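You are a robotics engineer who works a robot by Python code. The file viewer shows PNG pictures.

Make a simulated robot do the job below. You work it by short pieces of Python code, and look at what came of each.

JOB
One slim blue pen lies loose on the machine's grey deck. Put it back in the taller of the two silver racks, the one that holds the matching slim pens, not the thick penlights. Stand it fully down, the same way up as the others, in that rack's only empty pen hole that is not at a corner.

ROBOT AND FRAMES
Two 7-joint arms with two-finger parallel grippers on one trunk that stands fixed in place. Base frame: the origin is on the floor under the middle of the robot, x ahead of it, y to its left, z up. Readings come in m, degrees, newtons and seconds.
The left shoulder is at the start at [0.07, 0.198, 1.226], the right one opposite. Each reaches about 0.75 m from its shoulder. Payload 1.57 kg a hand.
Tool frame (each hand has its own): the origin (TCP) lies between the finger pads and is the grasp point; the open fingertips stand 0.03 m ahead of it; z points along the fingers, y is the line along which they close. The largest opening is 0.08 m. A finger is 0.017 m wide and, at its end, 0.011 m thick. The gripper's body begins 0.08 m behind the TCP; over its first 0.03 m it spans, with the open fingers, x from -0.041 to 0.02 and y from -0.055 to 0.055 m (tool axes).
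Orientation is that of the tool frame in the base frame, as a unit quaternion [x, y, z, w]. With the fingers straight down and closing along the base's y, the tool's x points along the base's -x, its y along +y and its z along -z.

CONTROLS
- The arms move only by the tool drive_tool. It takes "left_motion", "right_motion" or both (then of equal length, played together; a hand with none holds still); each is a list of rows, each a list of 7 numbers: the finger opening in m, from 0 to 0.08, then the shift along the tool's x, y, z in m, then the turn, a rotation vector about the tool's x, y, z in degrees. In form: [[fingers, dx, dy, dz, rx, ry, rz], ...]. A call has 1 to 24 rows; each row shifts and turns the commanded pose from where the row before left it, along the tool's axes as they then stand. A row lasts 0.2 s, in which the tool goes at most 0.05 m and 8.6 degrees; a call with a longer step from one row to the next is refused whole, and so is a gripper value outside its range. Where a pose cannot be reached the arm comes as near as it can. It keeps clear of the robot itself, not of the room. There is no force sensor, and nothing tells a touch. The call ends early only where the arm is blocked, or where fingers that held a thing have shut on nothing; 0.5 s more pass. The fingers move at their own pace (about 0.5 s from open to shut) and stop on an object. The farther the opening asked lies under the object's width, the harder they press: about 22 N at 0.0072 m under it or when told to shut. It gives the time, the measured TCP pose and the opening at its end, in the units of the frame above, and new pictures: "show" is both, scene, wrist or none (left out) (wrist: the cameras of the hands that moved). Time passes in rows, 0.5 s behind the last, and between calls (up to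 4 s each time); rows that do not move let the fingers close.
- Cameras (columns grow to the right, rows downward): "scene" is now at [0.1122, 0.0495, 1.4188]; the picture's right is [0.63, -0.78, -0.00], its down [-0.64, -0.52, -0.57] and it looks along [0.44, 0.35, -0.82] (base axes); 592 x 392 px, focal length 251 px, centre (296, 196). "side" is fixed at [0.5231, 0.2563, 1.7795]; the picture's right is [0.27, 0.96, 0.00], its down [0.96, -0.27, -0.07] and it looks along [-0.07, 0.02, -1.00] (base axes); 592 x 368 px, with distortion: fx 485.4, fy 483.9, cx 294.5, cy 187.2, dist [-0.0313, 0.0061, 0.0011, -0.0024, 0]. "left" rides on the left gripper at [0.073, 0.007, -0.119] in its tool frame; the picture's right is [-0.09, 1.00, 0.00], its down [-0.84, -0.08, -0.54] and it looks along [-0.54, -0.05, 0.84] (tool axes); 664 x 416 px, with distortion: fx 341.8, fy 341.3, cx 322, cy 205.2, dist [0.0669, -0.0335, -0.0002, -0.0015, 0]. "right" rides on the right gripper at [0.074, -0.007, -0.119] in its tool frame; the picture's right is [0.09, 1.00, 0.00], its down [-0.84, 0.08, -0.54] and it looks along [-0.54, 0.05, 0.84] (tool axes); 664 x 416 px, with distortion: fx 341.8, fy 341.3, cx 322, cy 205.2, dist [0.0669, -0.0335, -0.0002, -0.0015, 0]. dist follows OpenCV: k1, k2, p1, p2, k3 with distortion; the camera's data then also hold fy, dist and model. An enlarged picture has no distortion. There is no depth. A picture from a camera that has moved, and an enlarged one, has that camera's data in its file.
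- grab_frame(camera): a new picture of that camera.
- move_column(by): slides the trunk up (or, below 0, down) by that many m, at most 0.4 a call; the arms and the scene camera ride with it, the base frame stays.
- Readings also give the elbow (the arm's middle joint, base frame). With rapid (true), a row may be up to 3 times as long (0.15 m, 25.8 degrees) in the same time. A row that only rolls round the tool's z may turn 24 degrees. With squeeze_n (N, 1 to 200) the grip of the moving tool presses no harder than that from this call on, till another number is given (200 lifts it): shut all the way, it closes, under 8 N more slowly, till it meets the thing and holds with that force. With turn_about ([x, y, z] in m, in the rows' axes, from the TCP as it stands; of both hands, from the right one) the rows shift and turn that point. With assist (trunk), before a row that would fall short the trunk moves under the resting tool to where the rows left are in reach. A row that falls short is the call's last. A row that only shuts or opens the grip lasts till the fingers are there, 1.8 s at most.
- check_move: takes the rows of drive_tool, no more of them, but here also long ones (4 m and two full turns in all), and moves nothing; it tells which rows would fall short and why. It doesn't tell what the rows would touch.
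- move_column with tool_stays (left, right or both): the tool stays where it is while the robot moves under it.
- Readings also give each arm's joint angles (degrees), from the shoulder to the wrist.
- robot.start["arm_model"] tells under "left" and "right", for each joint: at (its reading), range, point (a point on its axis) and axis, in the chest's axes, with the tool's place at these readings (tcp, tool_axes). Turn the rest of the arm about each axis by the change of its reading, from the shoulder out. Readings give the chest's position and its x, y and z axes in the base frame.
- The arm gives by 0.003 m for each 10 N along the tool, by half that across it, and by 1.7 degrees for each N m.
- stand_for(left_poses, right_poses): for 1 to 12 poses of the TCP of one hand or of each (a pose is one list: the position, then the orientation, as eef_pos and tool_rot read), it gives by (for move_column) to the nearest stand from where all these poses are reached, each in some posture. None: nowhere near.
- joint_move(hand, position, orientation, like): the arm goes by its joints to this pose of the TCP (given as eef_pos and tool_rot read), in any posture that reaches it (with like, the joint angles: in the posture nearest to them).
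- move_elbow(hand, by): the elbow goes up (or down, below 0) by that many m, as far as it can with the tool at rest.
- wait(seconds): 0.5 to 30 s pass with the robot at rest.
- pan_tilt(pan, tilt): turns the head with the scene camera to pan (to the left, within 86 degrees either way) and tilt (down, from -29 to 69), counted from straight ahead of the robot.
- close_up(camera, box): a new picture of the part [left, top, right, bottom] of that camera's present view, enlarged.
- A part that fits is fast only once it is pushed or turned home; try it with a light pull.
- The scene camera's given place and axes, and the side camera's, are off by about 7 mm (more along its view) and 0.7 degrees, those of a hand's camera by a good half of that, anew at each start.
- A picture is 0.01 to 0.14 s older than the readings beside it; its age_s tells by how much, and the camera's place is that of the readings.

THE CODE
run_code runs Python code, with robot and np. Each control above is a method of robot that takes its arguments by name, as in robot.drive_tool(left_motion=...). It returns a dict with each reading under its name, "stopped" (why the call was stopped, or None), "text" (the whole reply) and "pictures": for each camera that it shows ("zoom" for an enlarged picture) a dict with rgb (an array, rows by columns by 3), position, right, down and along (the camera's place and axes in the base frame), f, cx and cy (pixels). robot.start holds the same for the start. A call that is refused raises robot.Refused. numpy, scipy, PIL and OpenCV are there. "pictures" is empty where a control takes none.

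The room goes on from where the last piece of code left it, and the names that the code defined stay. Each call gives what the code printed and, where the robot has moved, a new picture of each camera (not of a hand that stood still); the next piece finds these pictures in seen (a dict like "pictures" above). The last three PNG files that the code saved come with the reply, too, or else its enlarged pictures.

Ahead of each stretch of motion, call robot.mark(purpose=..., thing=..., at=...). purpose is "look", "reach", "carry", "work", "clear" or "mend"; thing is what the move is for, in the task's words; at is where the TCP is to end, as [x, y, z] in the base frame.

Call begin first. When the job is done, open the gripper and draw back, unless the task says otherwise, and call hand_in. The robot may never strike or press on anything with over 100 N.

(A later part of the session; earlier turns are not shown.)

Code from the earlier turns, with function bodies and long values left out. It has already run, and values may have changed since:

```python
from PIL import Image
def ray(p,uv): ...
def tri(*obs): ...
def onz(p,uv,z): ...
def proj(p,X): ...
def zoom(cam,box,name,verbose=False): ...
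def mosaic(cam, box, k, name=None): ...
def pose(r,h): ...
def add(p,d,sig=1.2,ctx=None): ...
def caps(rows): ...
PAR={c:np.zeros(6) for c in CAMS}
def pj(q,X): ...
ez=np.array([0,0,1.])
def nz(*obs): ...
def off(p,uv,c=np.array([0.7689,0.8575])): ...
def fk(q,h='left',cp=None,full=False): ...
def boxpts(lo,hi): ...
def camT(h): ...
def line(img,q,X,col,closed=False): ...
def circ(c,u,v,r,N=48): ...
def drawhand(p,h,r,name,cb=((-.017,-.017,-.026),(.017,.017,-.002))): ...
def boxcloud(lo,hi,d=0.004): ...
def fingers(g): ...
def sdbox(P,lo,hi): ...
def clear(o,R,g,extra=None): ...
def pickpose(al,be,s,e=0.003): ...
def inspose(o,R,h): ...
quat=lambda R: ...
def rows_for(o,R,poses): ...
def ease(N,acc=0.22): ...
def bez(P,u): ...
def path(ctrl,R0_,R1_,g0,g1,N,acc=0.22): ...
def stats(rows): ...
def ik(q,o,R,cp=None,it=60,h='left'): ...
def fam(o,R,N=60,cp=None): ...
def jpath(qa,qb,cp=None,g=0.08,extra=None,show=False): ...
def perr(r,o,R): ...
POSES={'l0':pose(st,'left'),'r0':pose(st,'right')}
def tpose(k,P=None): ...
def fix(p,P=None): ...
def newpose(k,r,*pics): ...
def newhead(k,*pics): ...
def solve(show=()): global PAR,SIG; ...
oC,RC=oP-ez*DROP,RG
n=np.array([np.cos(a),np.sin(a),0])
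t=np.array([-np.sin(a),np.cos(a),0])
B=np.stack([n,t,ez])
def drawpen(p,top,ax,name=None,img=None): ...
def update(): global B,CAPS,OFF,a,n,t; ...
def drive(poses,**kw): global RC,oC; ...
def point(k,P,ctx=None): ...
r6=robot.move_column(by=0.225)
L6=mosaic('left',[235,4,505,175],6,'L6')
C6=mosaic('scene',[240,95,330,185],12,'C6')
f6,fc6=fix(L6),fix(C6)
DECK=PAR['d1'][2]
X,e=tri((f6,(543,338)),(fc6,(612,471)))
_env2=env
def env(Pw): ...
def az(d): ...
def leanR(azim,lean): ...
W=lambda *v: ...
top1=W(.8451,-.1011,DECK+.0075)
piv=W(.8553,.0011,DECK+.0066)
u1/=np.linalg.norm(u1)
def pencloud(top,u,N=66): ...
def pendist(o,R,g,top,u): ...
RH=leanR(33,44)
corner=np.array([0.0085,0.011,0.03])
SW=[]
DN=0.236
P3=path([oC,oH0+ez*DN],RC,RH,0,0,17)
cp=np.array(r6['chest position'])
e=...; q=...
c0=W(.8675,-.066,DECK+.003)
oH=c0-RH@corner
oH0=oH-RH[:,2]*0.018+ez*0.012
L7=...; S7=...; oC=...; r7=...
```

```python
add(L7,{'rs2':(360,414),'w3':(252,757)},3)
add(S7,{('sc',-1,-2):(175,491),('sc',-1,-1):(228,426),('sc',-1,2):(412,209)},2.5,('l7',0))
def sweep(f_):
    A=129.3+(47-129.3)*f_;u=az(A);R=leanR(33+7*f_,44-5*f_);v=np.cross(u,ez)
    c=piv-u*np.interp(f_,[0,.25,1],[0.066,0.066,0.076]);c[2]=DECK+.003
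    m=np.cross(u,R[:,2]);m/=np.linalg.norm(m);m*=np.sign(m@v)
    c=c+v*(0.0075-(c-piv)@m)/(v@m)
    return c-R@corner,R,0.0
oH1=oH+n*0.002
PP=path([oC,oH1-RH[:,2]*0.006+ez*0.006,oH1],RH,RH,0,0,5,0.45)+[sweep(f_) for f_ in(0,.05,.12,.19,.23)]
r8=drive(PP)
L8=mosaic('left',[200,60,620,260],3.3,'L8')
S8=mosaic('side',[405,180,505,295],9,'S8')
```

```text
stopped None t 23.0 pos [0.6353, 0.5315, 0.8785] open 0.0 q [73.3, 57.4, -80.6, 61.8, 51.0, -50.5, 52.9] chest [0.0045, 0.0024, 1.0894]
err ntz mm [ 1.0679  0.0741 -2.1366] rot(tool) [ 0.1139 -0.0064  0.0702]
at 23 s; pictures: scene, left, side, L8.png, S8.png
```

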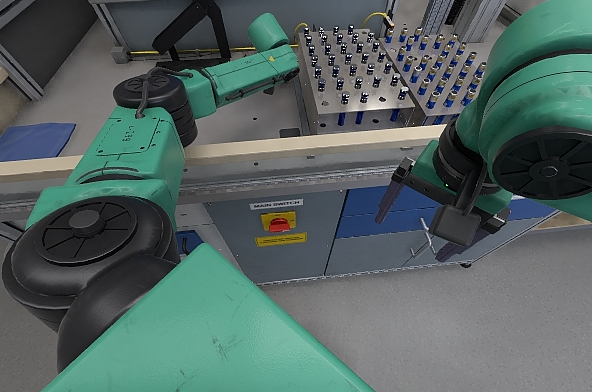

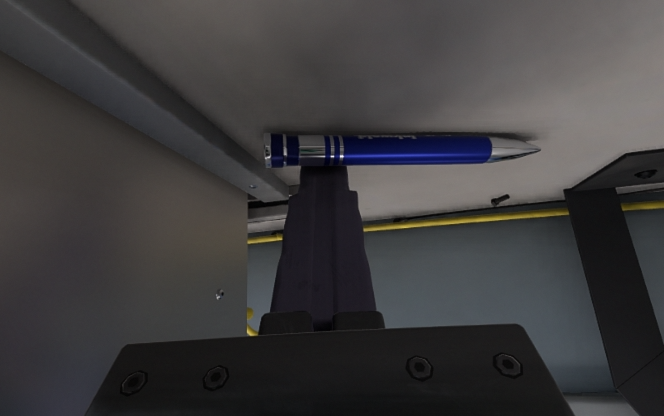

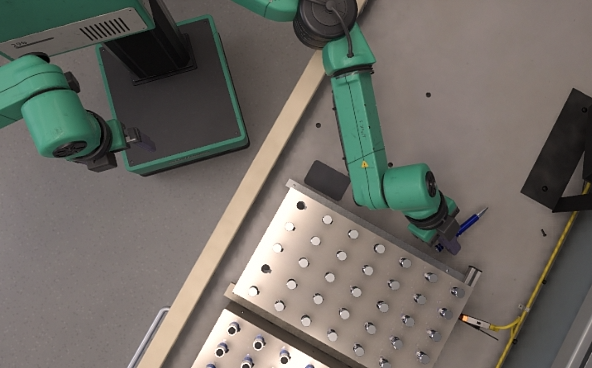

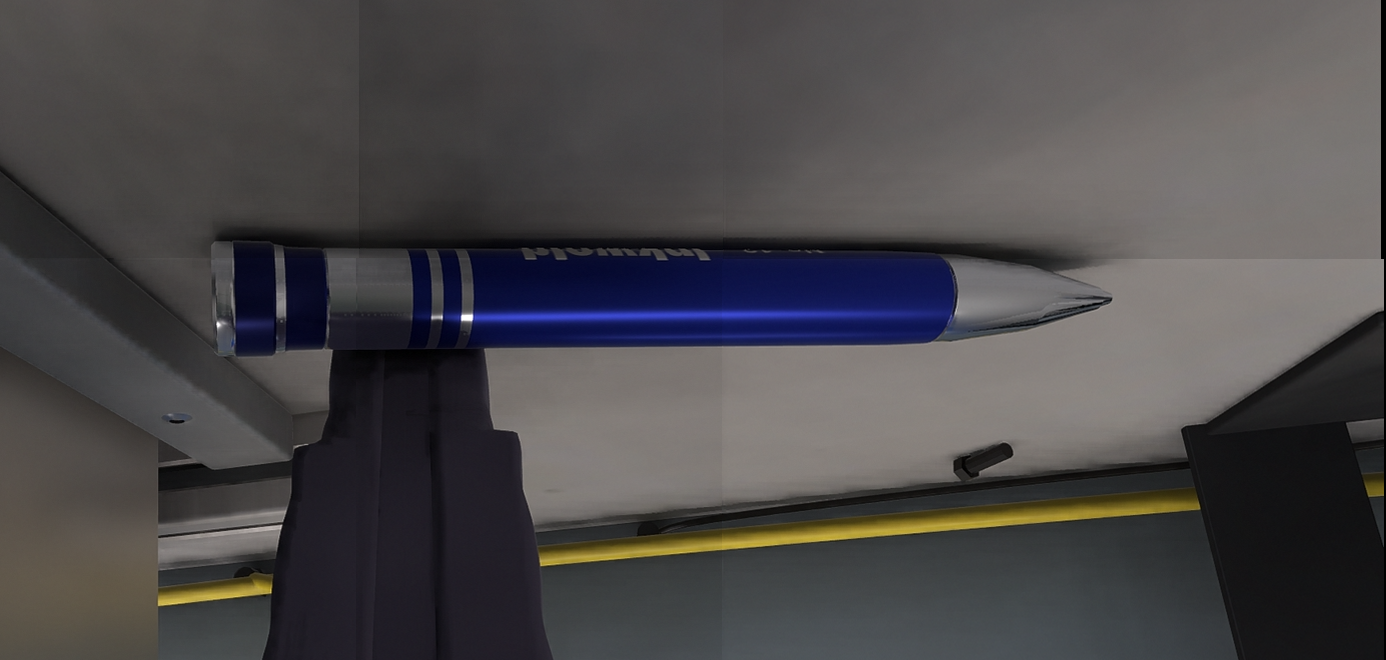

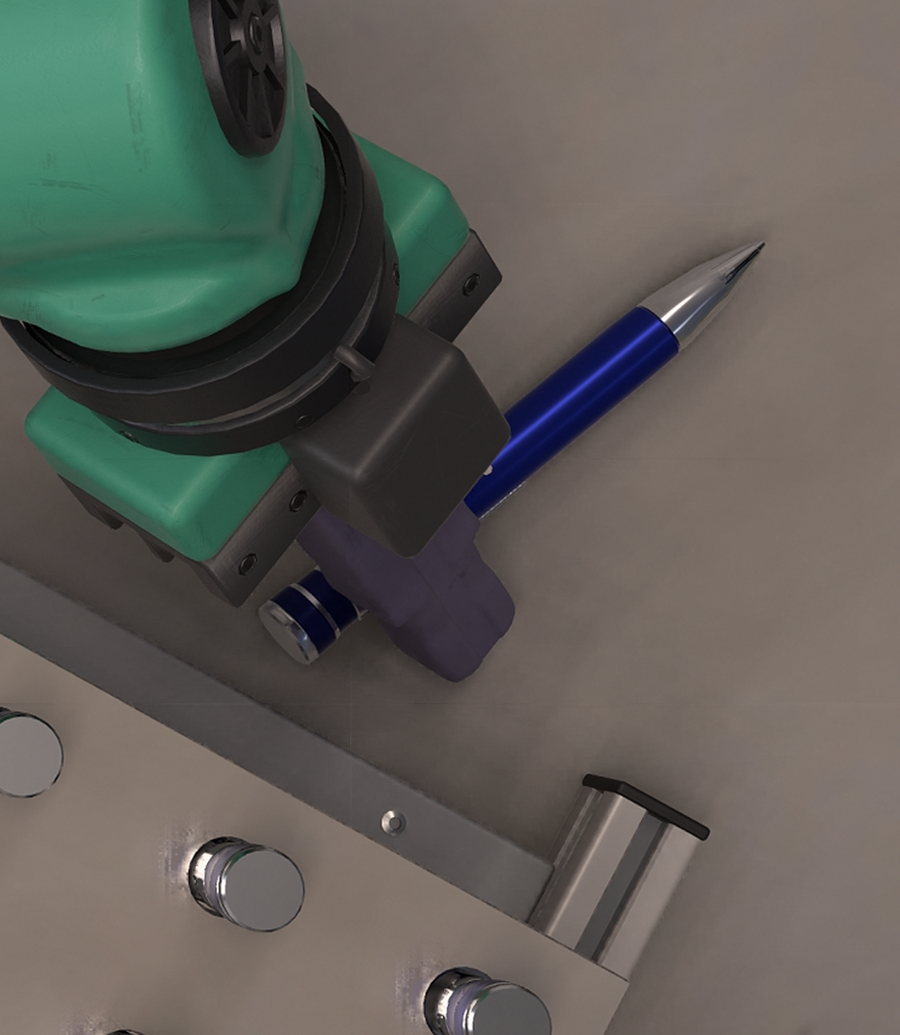

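```python
def grasp(top,A,lean,sc=0.0033,hc=0.0003):
    R=leanR(A,lean);c=top+az(A)*sc;c[2]=DECK+hc
    return c-R@np.array([0.0085,0,0.03]),R
HOLE=point(('hole',0,3),PAR);FIN=point(('cap',0,3),PAR);Rp1=np.stack([n,np.cross(-ez,n),-ez],1)
f8=fix(S8);tp=onz(f8,(765,243),DECK+.0066);cp_=onz(f8,(285,634),DECK+.0075);u8=(tp-cp_)/np.linalg.norm(tp-cp_)
print(B@tp,B@cp_,np.degrees(np.arctan2(u8[1],u8[0])),B@(cp_+u8*.1027),B@piv)
topE=piv-az(47)*0.1027;topE[2]=DECK+.0075
for lean in(40,45):
  o,R=grasp(topE,47,lean);print('grasp',lean,clear(o,R,0.03)[:3])
  for th_ in(15,30,45):
    u=az(47);c=np.cos(np.radians(th_))*np.cross(u,ez)-np.sin(np.radians(th_))*ez;D=Rp1@np.stack([c,np.cross(u,c),u],1).T
    print('  ',th_,clear(FIN+D@(o-topE),D@R,0.02)[:3])
oN,RN=grasp(topE,47,42);oN0=oN-RN[:,2]*0.012+ez*0.02
SW=[sweep(0.23+0.77*f_) for f_ in ease(11,0.25)];SW=[(o+ez*0.001,R,g) for o,R,g in SW]
oS,RS,_=SW[-1]
UP=path([oS,oS+ez*0.035-t*0.008,oN0+ez*0.012-t*0.012,oN0],RS,RN,0,0,8,0.3)
UP=[(o,R,0.0 if i<3 else 0.032) for i,(o,R,_) in enumerate(UP)]
print([pendist(*p,topE,az(47))[0] for p in UP])
r9=drive(SW+UP)
L9=mosaic('left',[200,20,480,260],4.5,'L9');newpose('l9',r9,L9)
S9=mosaic('side',[405,170,505,285],9,'S9')
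```

```text
[0.8636 0.0266 0.8565] [ 0.813  -0.0947  0.8574] 112.33190977347837 [0.8525 0.0001 0.8567] [0.8553 0.0011 0.8565]
grasp 40 [(0.0, 'fing', 'deck'), (60.1, 'cam', 'deck'), (75.4, 'fing', 'rail')]
   15 [(2.9, 'fing', 'pens'), (4.9, 'fing', 'rack'), (37.9, 'bulge', 'pens')]
   30 [(1.2, 'fing', 'pens'), (4.9, 'fing', 'rack'), (47.4, 'bulge', 'pens')]
   45 [(-1.8, 'fing', 'pens'), (4.9, 'fing', 'rack'), (50.9, 'fing', 'bar')]
grasp 45 [(0.0, 'fing', 'deck'), (46.8, 'cam', 'deck'), (69.7, 'body', 'deck')]
   15 [(5.6, 'fing', 'pens'), (5.9, 'fing', 'rack'), (44.4, 'bulge', 'pens')]
   30 [(3.0, 'fing', 'pens'), (5.9, 'fing', 'rack'), (52.2, 'bulge', 'pens')]
   45 [(0.9, 'fing', 'pens'), (5.9, 'fing', 'rack'), (53.1, 'fing', 'bar')]
[np.float64(2.0), np.float64(7.4), np.float64(16.2), np.float64(20.2), np.float64(21.0), np.float64(20.7), np.float64(20.1), np.float64(19.9)]
stopped None t 27.1 pos [0.5209, 0.5162, 0.9075] open 0.0321 q [67.4, 81.9, -77.1, 101.5, 43.3, -68.0, 78.1] chest [0.004, 0.0024, 1.0894]
err ntz mm [-0.8478  0.5643  0.4385] rot(tool) [-0.2637 -0.0199  0.0111]
at 27 s; pictures: scene, left, side, L9.png, S9.png
```

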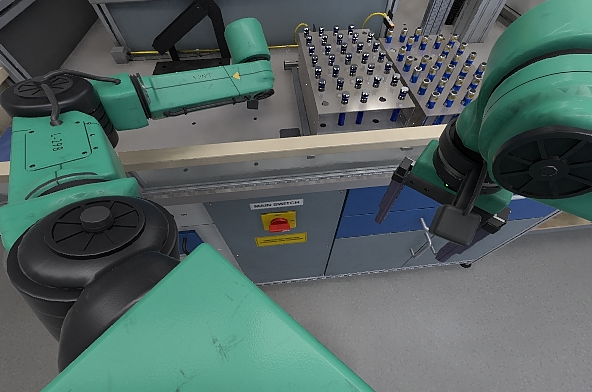

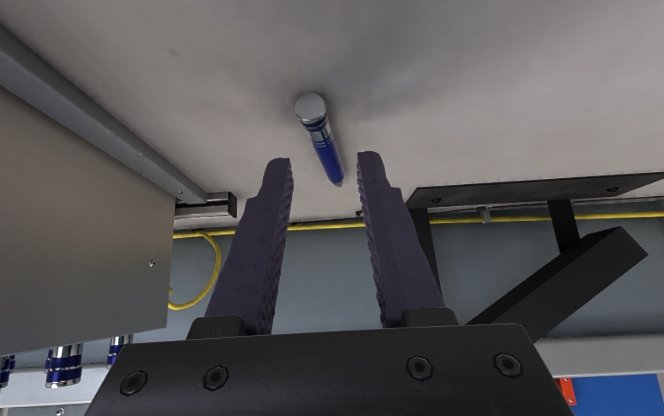

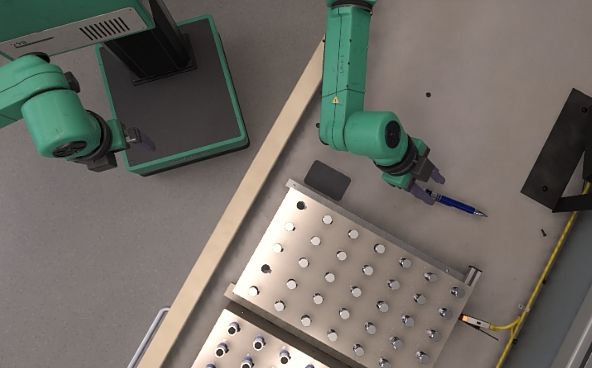

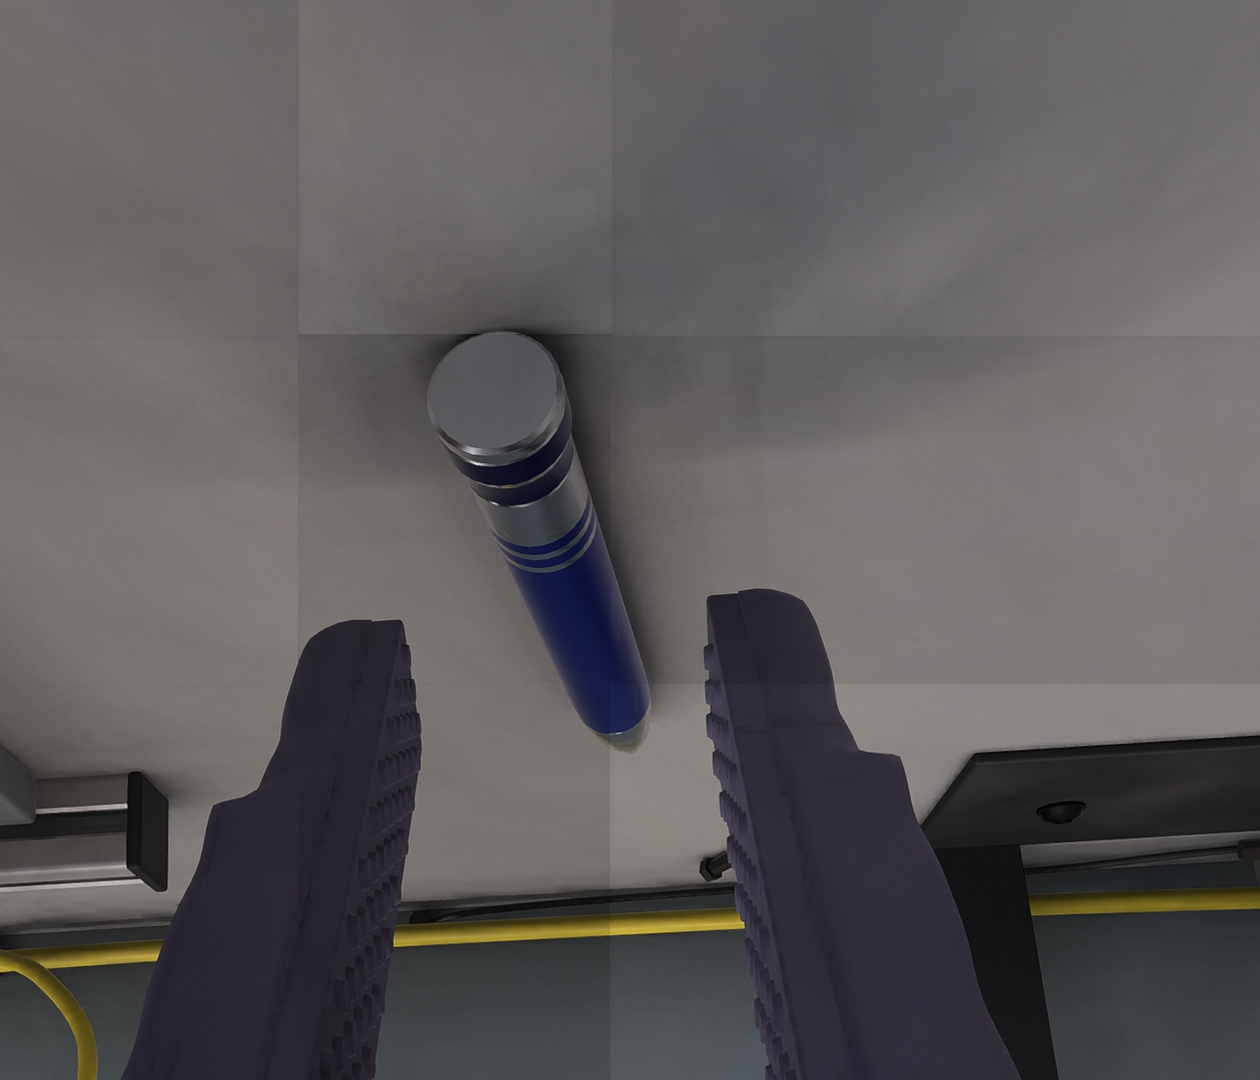

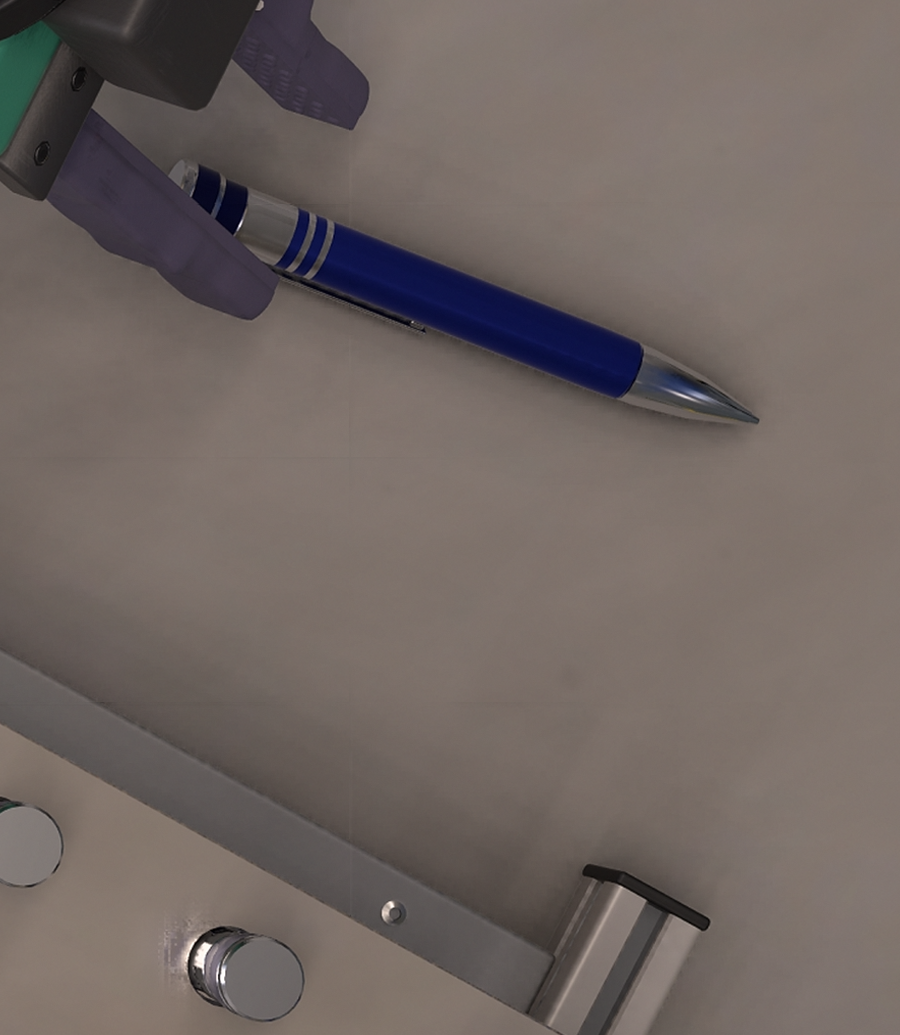

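```python
L9b=mosaic('left',[125,170,245,340],6,'L9b');L9b['pose']='l9'
S9b=mosaic('side',[420,180,465,212],24,'S9b')
L9c=mosaic('left',[285,85,355,195],10,'L9c');L9c['pose']='l9'
```

```text
at 27 s; pictures: L9b.png, S9b.png, L9c.png
```

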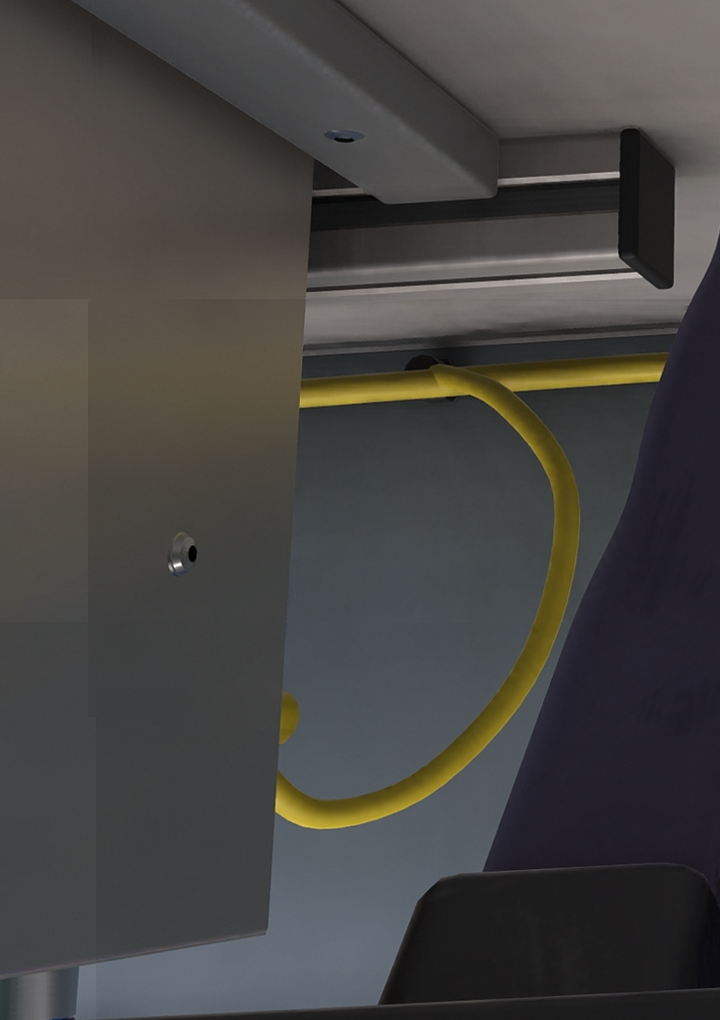

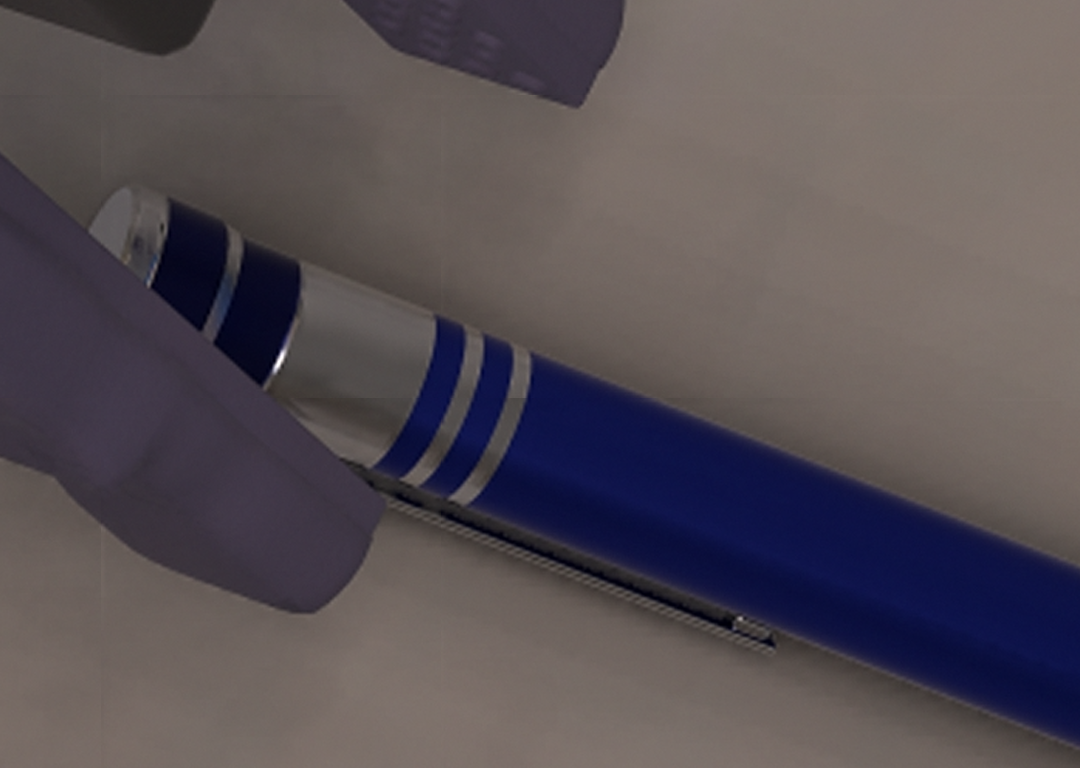

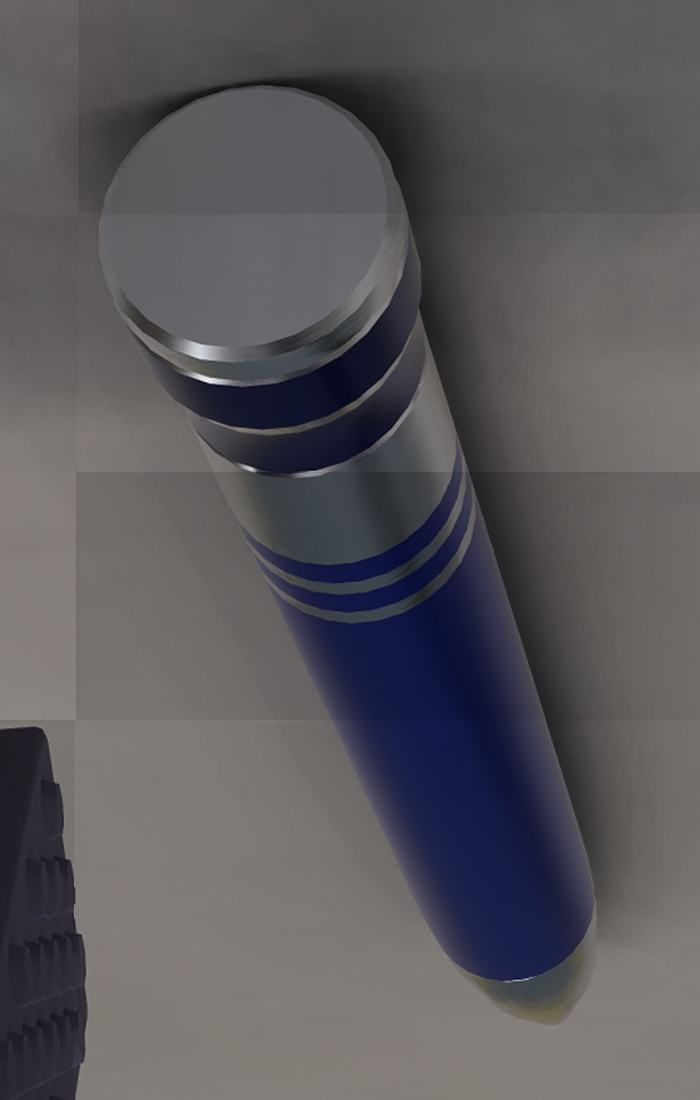

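```python
PAR['top9']=topE.copy()
add(L9b,{'rs2':(345,137),'w3':(191,553),'FL':(267,934)},4)
add(L9,{('ft',1,1):(708,596),('ft',1,-1):(402,621)},3,('l9',0.0321))
add(S9,{('sc',-1,-2):(41,152),('sc',-1,-1):(79,78)},2.5,('l9',0.0321))
add(S9b,{('ft',-1,1):(579,107),('ft',1,1):(392,47)},5,('l9',0.0321))
del PAR['top9']
solve();update();DECK=PAR['d1'][2]
o9,R9=tpose('l9');print('true',B@o9,'cmd',B@oC)
fs,fsb,fl=fix(S9),fix(S9b),fix(L9c)
tip9=onz(fs,(760,421),DECK+.0066)
A_=onz(fsb,(533,353),DECK+.0072);B_=onz(fsb,(466,505),DECK+.0072);ring=(A_+B_)/2
u9=(tip9-ring)/np.linalg.norm(tip9-ring);top9=tip9-u9*0.1318
print('tip',B@tip9,'ring',B@ring,np.linalg.norm(A_-B_),'top',B@top9,'az',np.degrees(np.arctan2(u9[1],u9[0])))
X,e=tri((fl,(247,217)),(fsb,(96,272)));print('top tri',B@X,e,X[2]-DECK)
def lat(p,uv,top,u):
    o,d=ray(p,uv);m=np.cross(d,u);m/=np.linalg.norm(m);v=np.cross(u,ez);m*=np.sign(m@v)
    return round((o-top)@m*1000,2),round(np.degrees(np.arctan2(-m[2],m@v)),1)
for uv in[(773,654),(400,510),(780,634),(1078,745),(1078,566),(533,353)]: print(uv,lat(fsb,uv,top9,u9))
drawpen(L9c,X,(tip9-X)/np.linalg.norm(tip9-X),'o1');
```

```text
rms 0.4760640263260361
scene [-0.0003  0.0003  0.0004 -0.0075 -0.006   0.0033] +- [0.001  0.0009 0.0014 0.001  0.0012 0.0015]
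side [ 0.0019 -0.      0.0074  0.0065  0.0066  0.003 ] +- [0.0011 0.0012 0.0015 0.0015 0.0013 0.0015]
left [-0.0011 -0.0028 -0.009   0.0016 -0.0007 -0.0077] +- [0.0002 0.0003 0.0006 0.0014 0.0013 0.0014]
right [ 0.0014 -0.0009  0.0028  0.0097  0.0044 -0.0036] +- [0.0003 0.0004 0.0006 0.0022 0.002  0.0021]
rack [0.4949 0.2827 0.9621 0.7852 0.049  0.04   0.021  0.0554] +- [0.0005 0.0005 0.0006 0.0015 0.0001 0.0001 0.0002 0.0004]
ft [0.0083 0.0009 0.0299] +- [0.0001 0.0001 0.0004]
sc [ 0.0195  0.0185  0.0337 -0.0892] +- [0.0003 0.0002 0.0002 0.0006]
d1 [0.4631 0.4731 0.8497] +- [0.0005 0.0005 0.0008]
tip [0.5264 0.5633 0.8564] +- [0.0005 0.0007 0.0009]
Pl0 [-0.0008  0.0009 -0.0013  0.0011 -0.0015  0.    ] +- [0.0006 0.0006 0.0006 0.0015 0.0017 0.0014]
Pr0 [-0.0001 -0.0003 -0.0013 -0.0006  0.     -0.0018] +- [0.0008 0.0009 0.0006 0.0017 0.002  0.0022]
Pl1 [-0.001   0.001   0.0008  0.0005  0.0007 -0.0006] +- [0.0005 0.0005 0.0005 0.0018 0.0017 0.0014]
Pl2 [-0.0001 -0.0007  0.0004  0.0009  0.0034 -0.0015] +- [0.0005 0.0004 0.0005 0.0024 0.0019 0.0019]
Ph2 [ 0.0001  0.0003  0.0005  0.0004 -0.0004  0.0004] +- [0.0008 0.0007 0.0009 0.0012 0.0013 0.0013]
Pl3 [ 0.0001  0.      0.0005 -0.      0.0012 -0.0009] +- [0.0005 0.0005 0.0005 0.0022 0.002  0.0018]
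Pl4 [-0.0002  0.0009 -0.0003 -0.0029  0.0014 -0.0029] +- [0.0005 0.0005 0.0005 0.0024 0.0022 0.002 ]
Pl6 [ 0.0005  0.0007  0.0011  0.0016 -0.002   0.0004] +- [0.0005 0.0006 0.0006 0.002  0.0021 0.0015]
Ph6 [-0.0002 -0.0003  0.0001  0.0002  0.0001 -0.0009] +- [0.0009 0.0009 0.001  0.0011 0.0013 0.0017]
Pl7 [ 0.0002 -0.0001 -0.0003 -0.0002 -0.0008  0.0003] +- [0.0006 0.0005 0.0007 0.0025 0.0028 0.0028]
Pl9 [-0.0007 -0.0006 -0.0001  0.0043 -0.0002  0.0021] +- [0.0005 0.0005 0.0006 0.0021 0.0024 0.0022]
true [ 0.7338 -0.0037  0.9081] cmd [ 0.7342 -0.0037  0.9071]
tip [0.8711 0.0095 0.8563] ring [ 0.7739 -0.0038  0.8569] 0.013232950522026941 top [ 0.7405 -0.0083  0.8571] az 52.73666254471465
top tri [ 0.7402 -0.0083  0.8573] [0.0001 0.0001] 0.007576247364505018
(773, 654) (np.float64(8.69), np.float64(8.9))
(400, 510) (np.float64(8.77), np.float64(8.9))
(780, 634) (np.float64(7.03), np.float64(9.0))
(1078, 745) (np.float64(6.67), np.float64(9.0))
(1078, 566) (np.float64(-6.42), np.float64(9.8))
(533, 353) (np.float64(-6.51), np.float64(9.8))
at 27 s; pictures: o1.png
```

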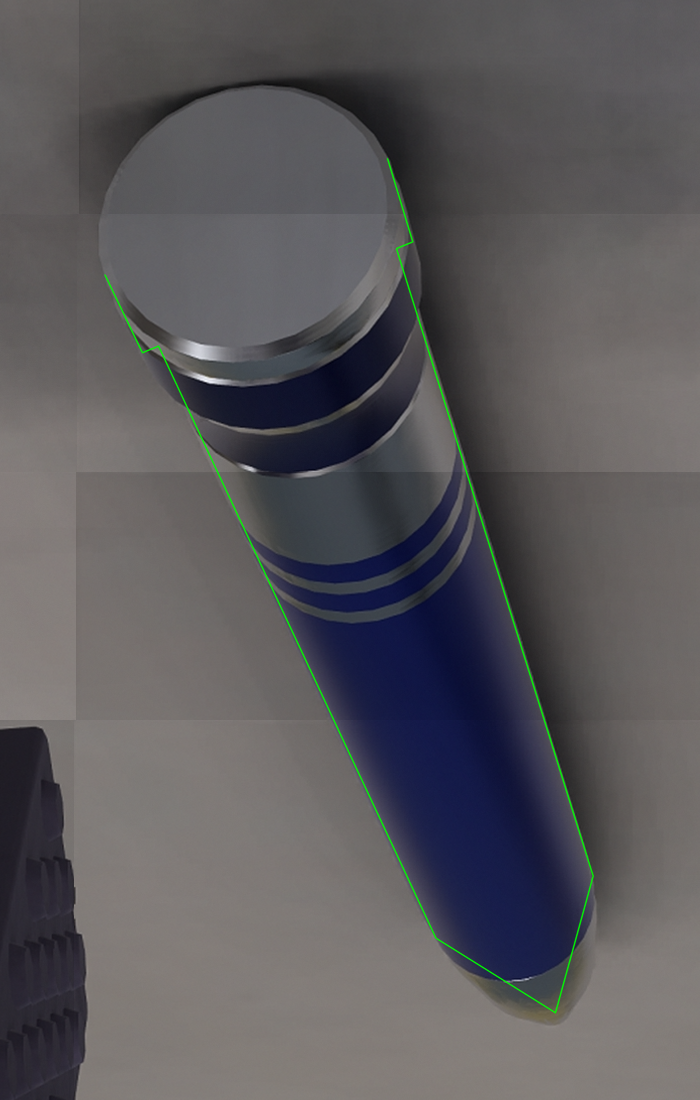

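```python
top9=X.copy();A9=52.7
oN,RN=grasp(top9,A9,44,0.0042,0.0002)
print(clear(oN,RN,0.026)[:4])
robot.mark(purpose='reach',thing='slim blue pen',at=oN.tolist())
tgt=oN+(oC-o9)
r10=drive(path([oC,tgt+ez*0.012,tgt],RC,RN,0.026,0.026,6,0.45))
L10=mosaic('left',[125,100,405,335],4.5,'L10');newpose('l10',r10,L10)
S10=mosaic('side',[405,170,495,225],10,'S10')
```

```text
[(-0.1, 'fing', 'deck'), (49.3, 'cam', 'deck'), (62.9, 'body', 'rack'), (70.5, 'fing', 'rail')]
stopped None t 28.6 pos [0.5232, 0.5111, 0.8778] open 0.026 q [63.7, 78.5, -79.2, 99.9, 36.3, -69.1, 88.9] chest [0.0014, 0.0002, 1.0896]
err ntz mm [1.1973 1.2979 1.4054] rot(tool) [ 0.2534 -0.1648 -0.035 ]
at 29 s; pictures: scene, left, side, L10.png, S10.png
```

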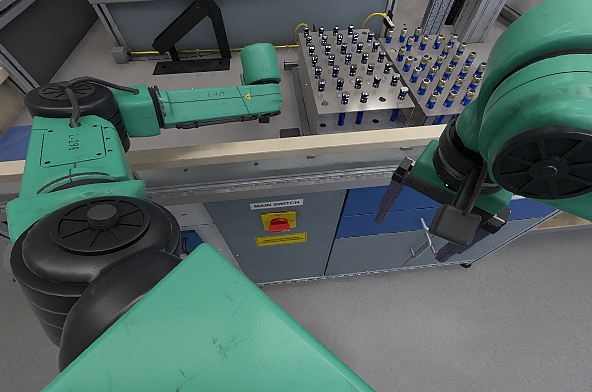

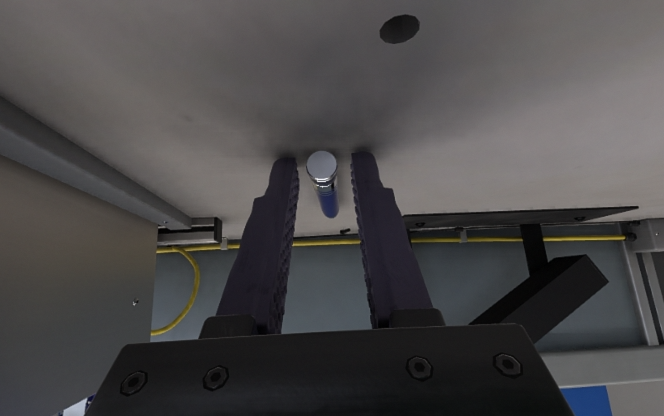

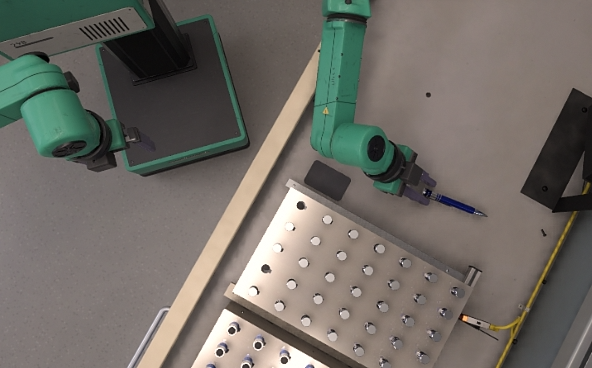

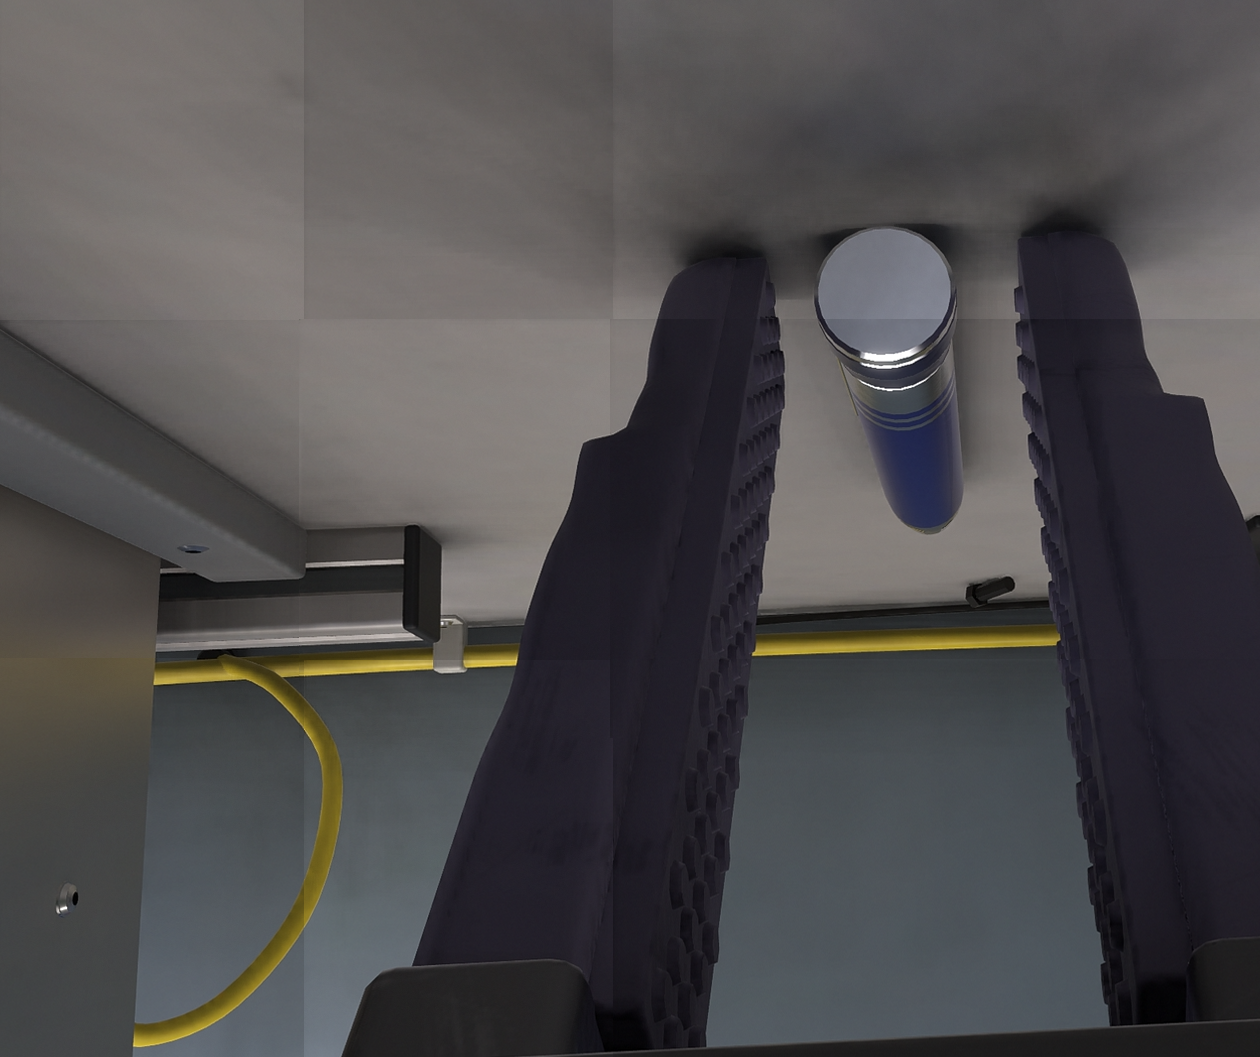

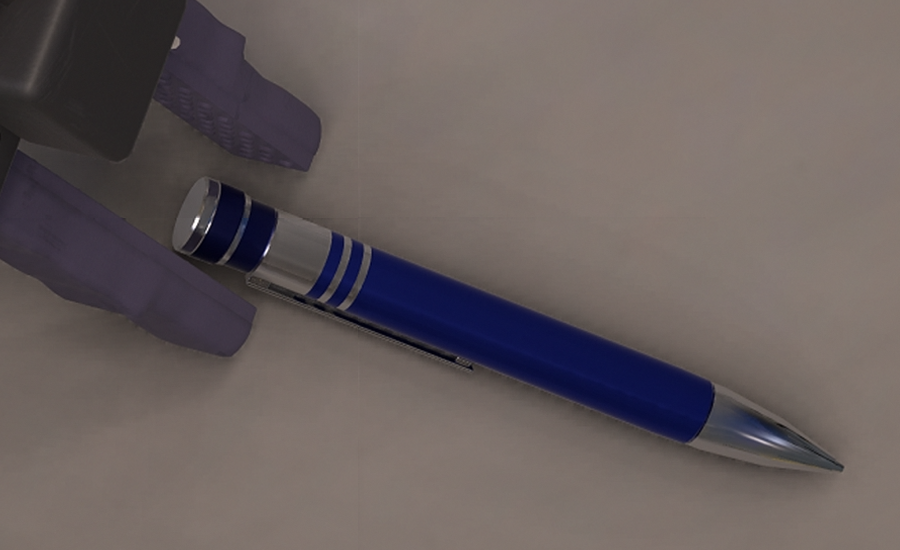

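```python
PAR['top9']=top9.copy()
add(L9c,{'top9':(247,217)},3);add(S10,{'top9':(190,214)},2)
add(L10,{'top9':(886,291),'rs2':(193,549),'w3':(74,898)},2.5)
add(S10,{('ft',-1,1):(306,171),('ft',1,1):(236,152)},2.5,('l10',0.026))
add(L10,{('ft',1,1):(1019,238),('ft',1,-1):(765,259)},3,('l10',0.026))
L10d=mosaic('left',[370,10,430,50],6,None);L10d['pose']='l10'
g=L10d['rgb'].astype(float).mean(2);m=g<(np.median(g)+np.percentile(g,10))/2;ys,xs=np.nonzero(m);print(xs.mean()+.5,ys.mean()+.5,pj(fix(L10d),PAR['d1']))
import io,contextlib
def qsolve():
    b=io.StringIO()
    with contextlib.redirect_stdout(b): solve()
    print('\n'.join(l for l in b.getvalue().split('\n') if l.startswith(('rms','  out','left','rack'))));update()
qsolve();DECK=PAR['d1'][2]
o10,R10=tpose('l10')
print('top',R10.T@(PAR['top9']-o10),'cap end',R10.T@(PAR['top9']+u9*.008-o10),'corner height',(o10+R10@[.0083,0,.03])[2]-DECK)
fl=fix(L10)
for uv in[(840,365),(857,415),(864,425),(886,490),(962,480),(954,360)]: print(uv,lat(fl,uv,PAR['top9'],u9))
```

```text
170.67558015470792 131.21052280608163 [166.0023 121.6108]
rms 0.48039107955793214
left [-0.0011 -0.0027 -0.0092  0.0016 -0.0008 -0.0076] +- [0.0002 0.0003 0.0006 0.0014 0.0013 0.0014]
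rack [0.4949 0.2827 0.9622 0.7851 0.049  0.04   0.0211 0.0555] +- [0.0005 0.0005 0.0006 0.0015 0.0001 0.0001 0.0002 0.0004]
top [ 0.0073 -0.0007  0.0216] cap end [ 0.0016 -0.0007  0.0273] corner height 0.0008701794471556168
(840, 365) (np.float64(7.05), np.float64(-15.5))
(857, 415) (np.float64(7.09), np.float64(-15.6))
(864, 425) (np.float64(6.63), np.float64(-15.1))
(886, 490) (np.float64(6.62), np.float64(-15.1))
(962, 480) (np.float64(-6.12), np.float64(-1.9))
(954, 360) (np.float64(-6.63), np.float64(-1.4))
at 29 s; pictures: 406_zoom.png
```

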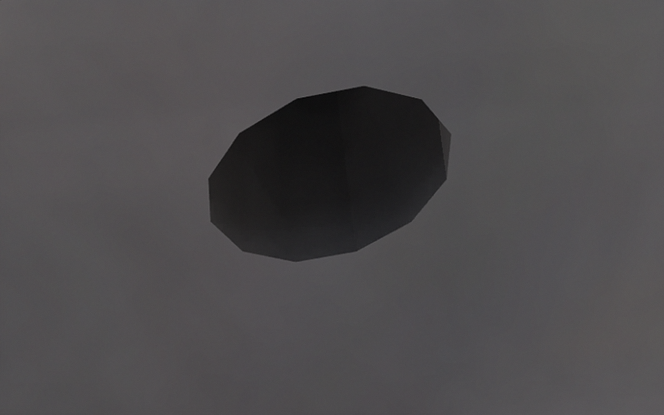

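```python
d=RC@np.array([0.0012,-0.0007,-0.0002])
r11=drive([(oC+d,RC,0.020),(oC+d,RC,0.020),(oC+d,RC,0.0)])
G11=zoom('left',[270,145,380,222],'G11')
robot.mark(purpose='carry',thing='slim blue pen',at=(FIN+[-0.018,0.003,0.012]).tolist())
if 0.012<r11['left_opening']<0.0155:
    r12=drive(path([oC,oC+ez*0.025-n*0.005],RC,RC,0,0,4,0.45))
    G12=zoom('left',[270,145,380,222],'G12')
    r12=robot.wait(seconds=3);print(r12['left_opening'])
    G13=zoom('left',[270,145,380,222],'G13')
```

```text
stopped None t 29.6 pos [0.5224, 0.5107, 0.878] open 0.0139 q [63.7, 78.2, -79.2, 99.8, 36.2, -69.8, 89.0] chest [0.001, 0.0003, 1.0896]
err ntz mm [1.2476 2.4088 2.2951] rot(tool) [-0.1839 -0.1354 -0.0239]
stopped None t 30.7 pos [0.5197, 0.5061, 0.8997] open 0.0139 q [65.5, 79.5, -77.1, 102.7, 38.5, -73.1, 86.9] chest [0.0018, 0.0016, 1.09]
err ntz mm [ 1.0861  1.0636 -1.0049] rot(tool) [0.084  0.2544 0.0883]
0.0139
at 34 s; pictures: scene, left, side, G11.png, G12.png, G13.png
```

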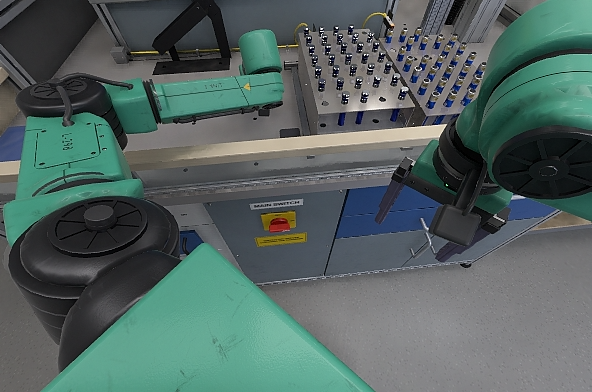

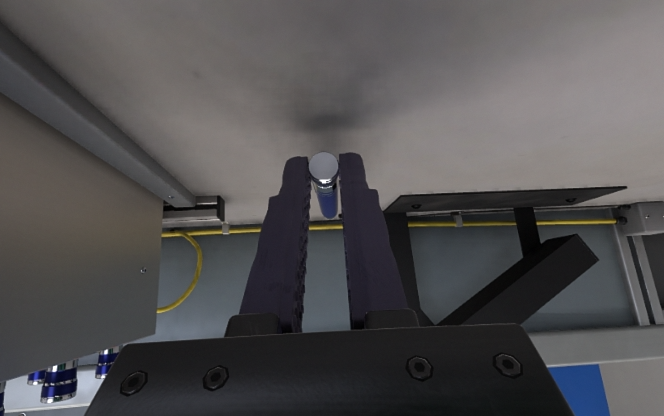

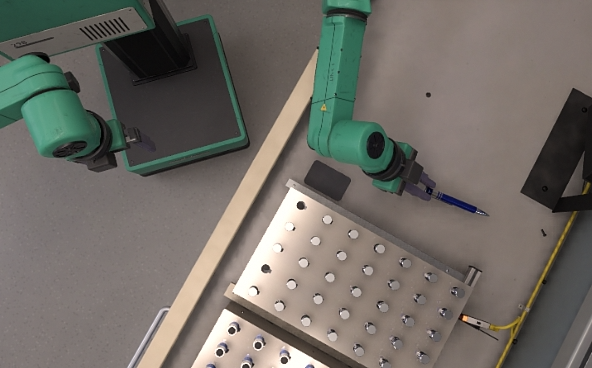

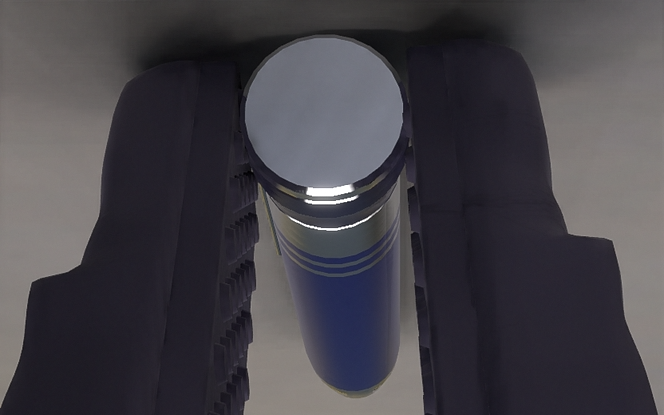

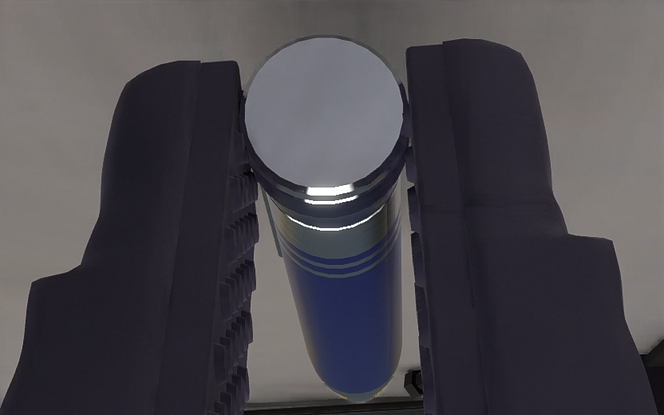

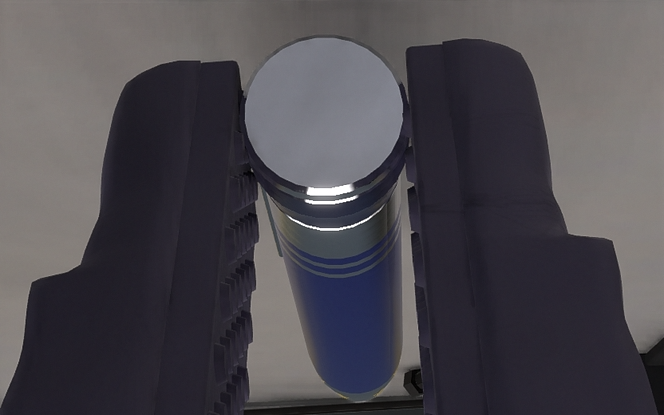

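```python
L12=mosaic('left',[125,100,405,335],4.5,None);G=mosaic('left',[298,145,350,225],14,None);newpose('l12',r12,L12,G)
S12=mosaic('side',[405,170,500,225],10,'S12')
Image.fromarray(G['rgb']).save('G.png');Image.fromarray(L12['rgb'][350:850,:500]).save('L12.png')
```

```text
at 34 s; pictures: S12.png, G.png, L12.png
```

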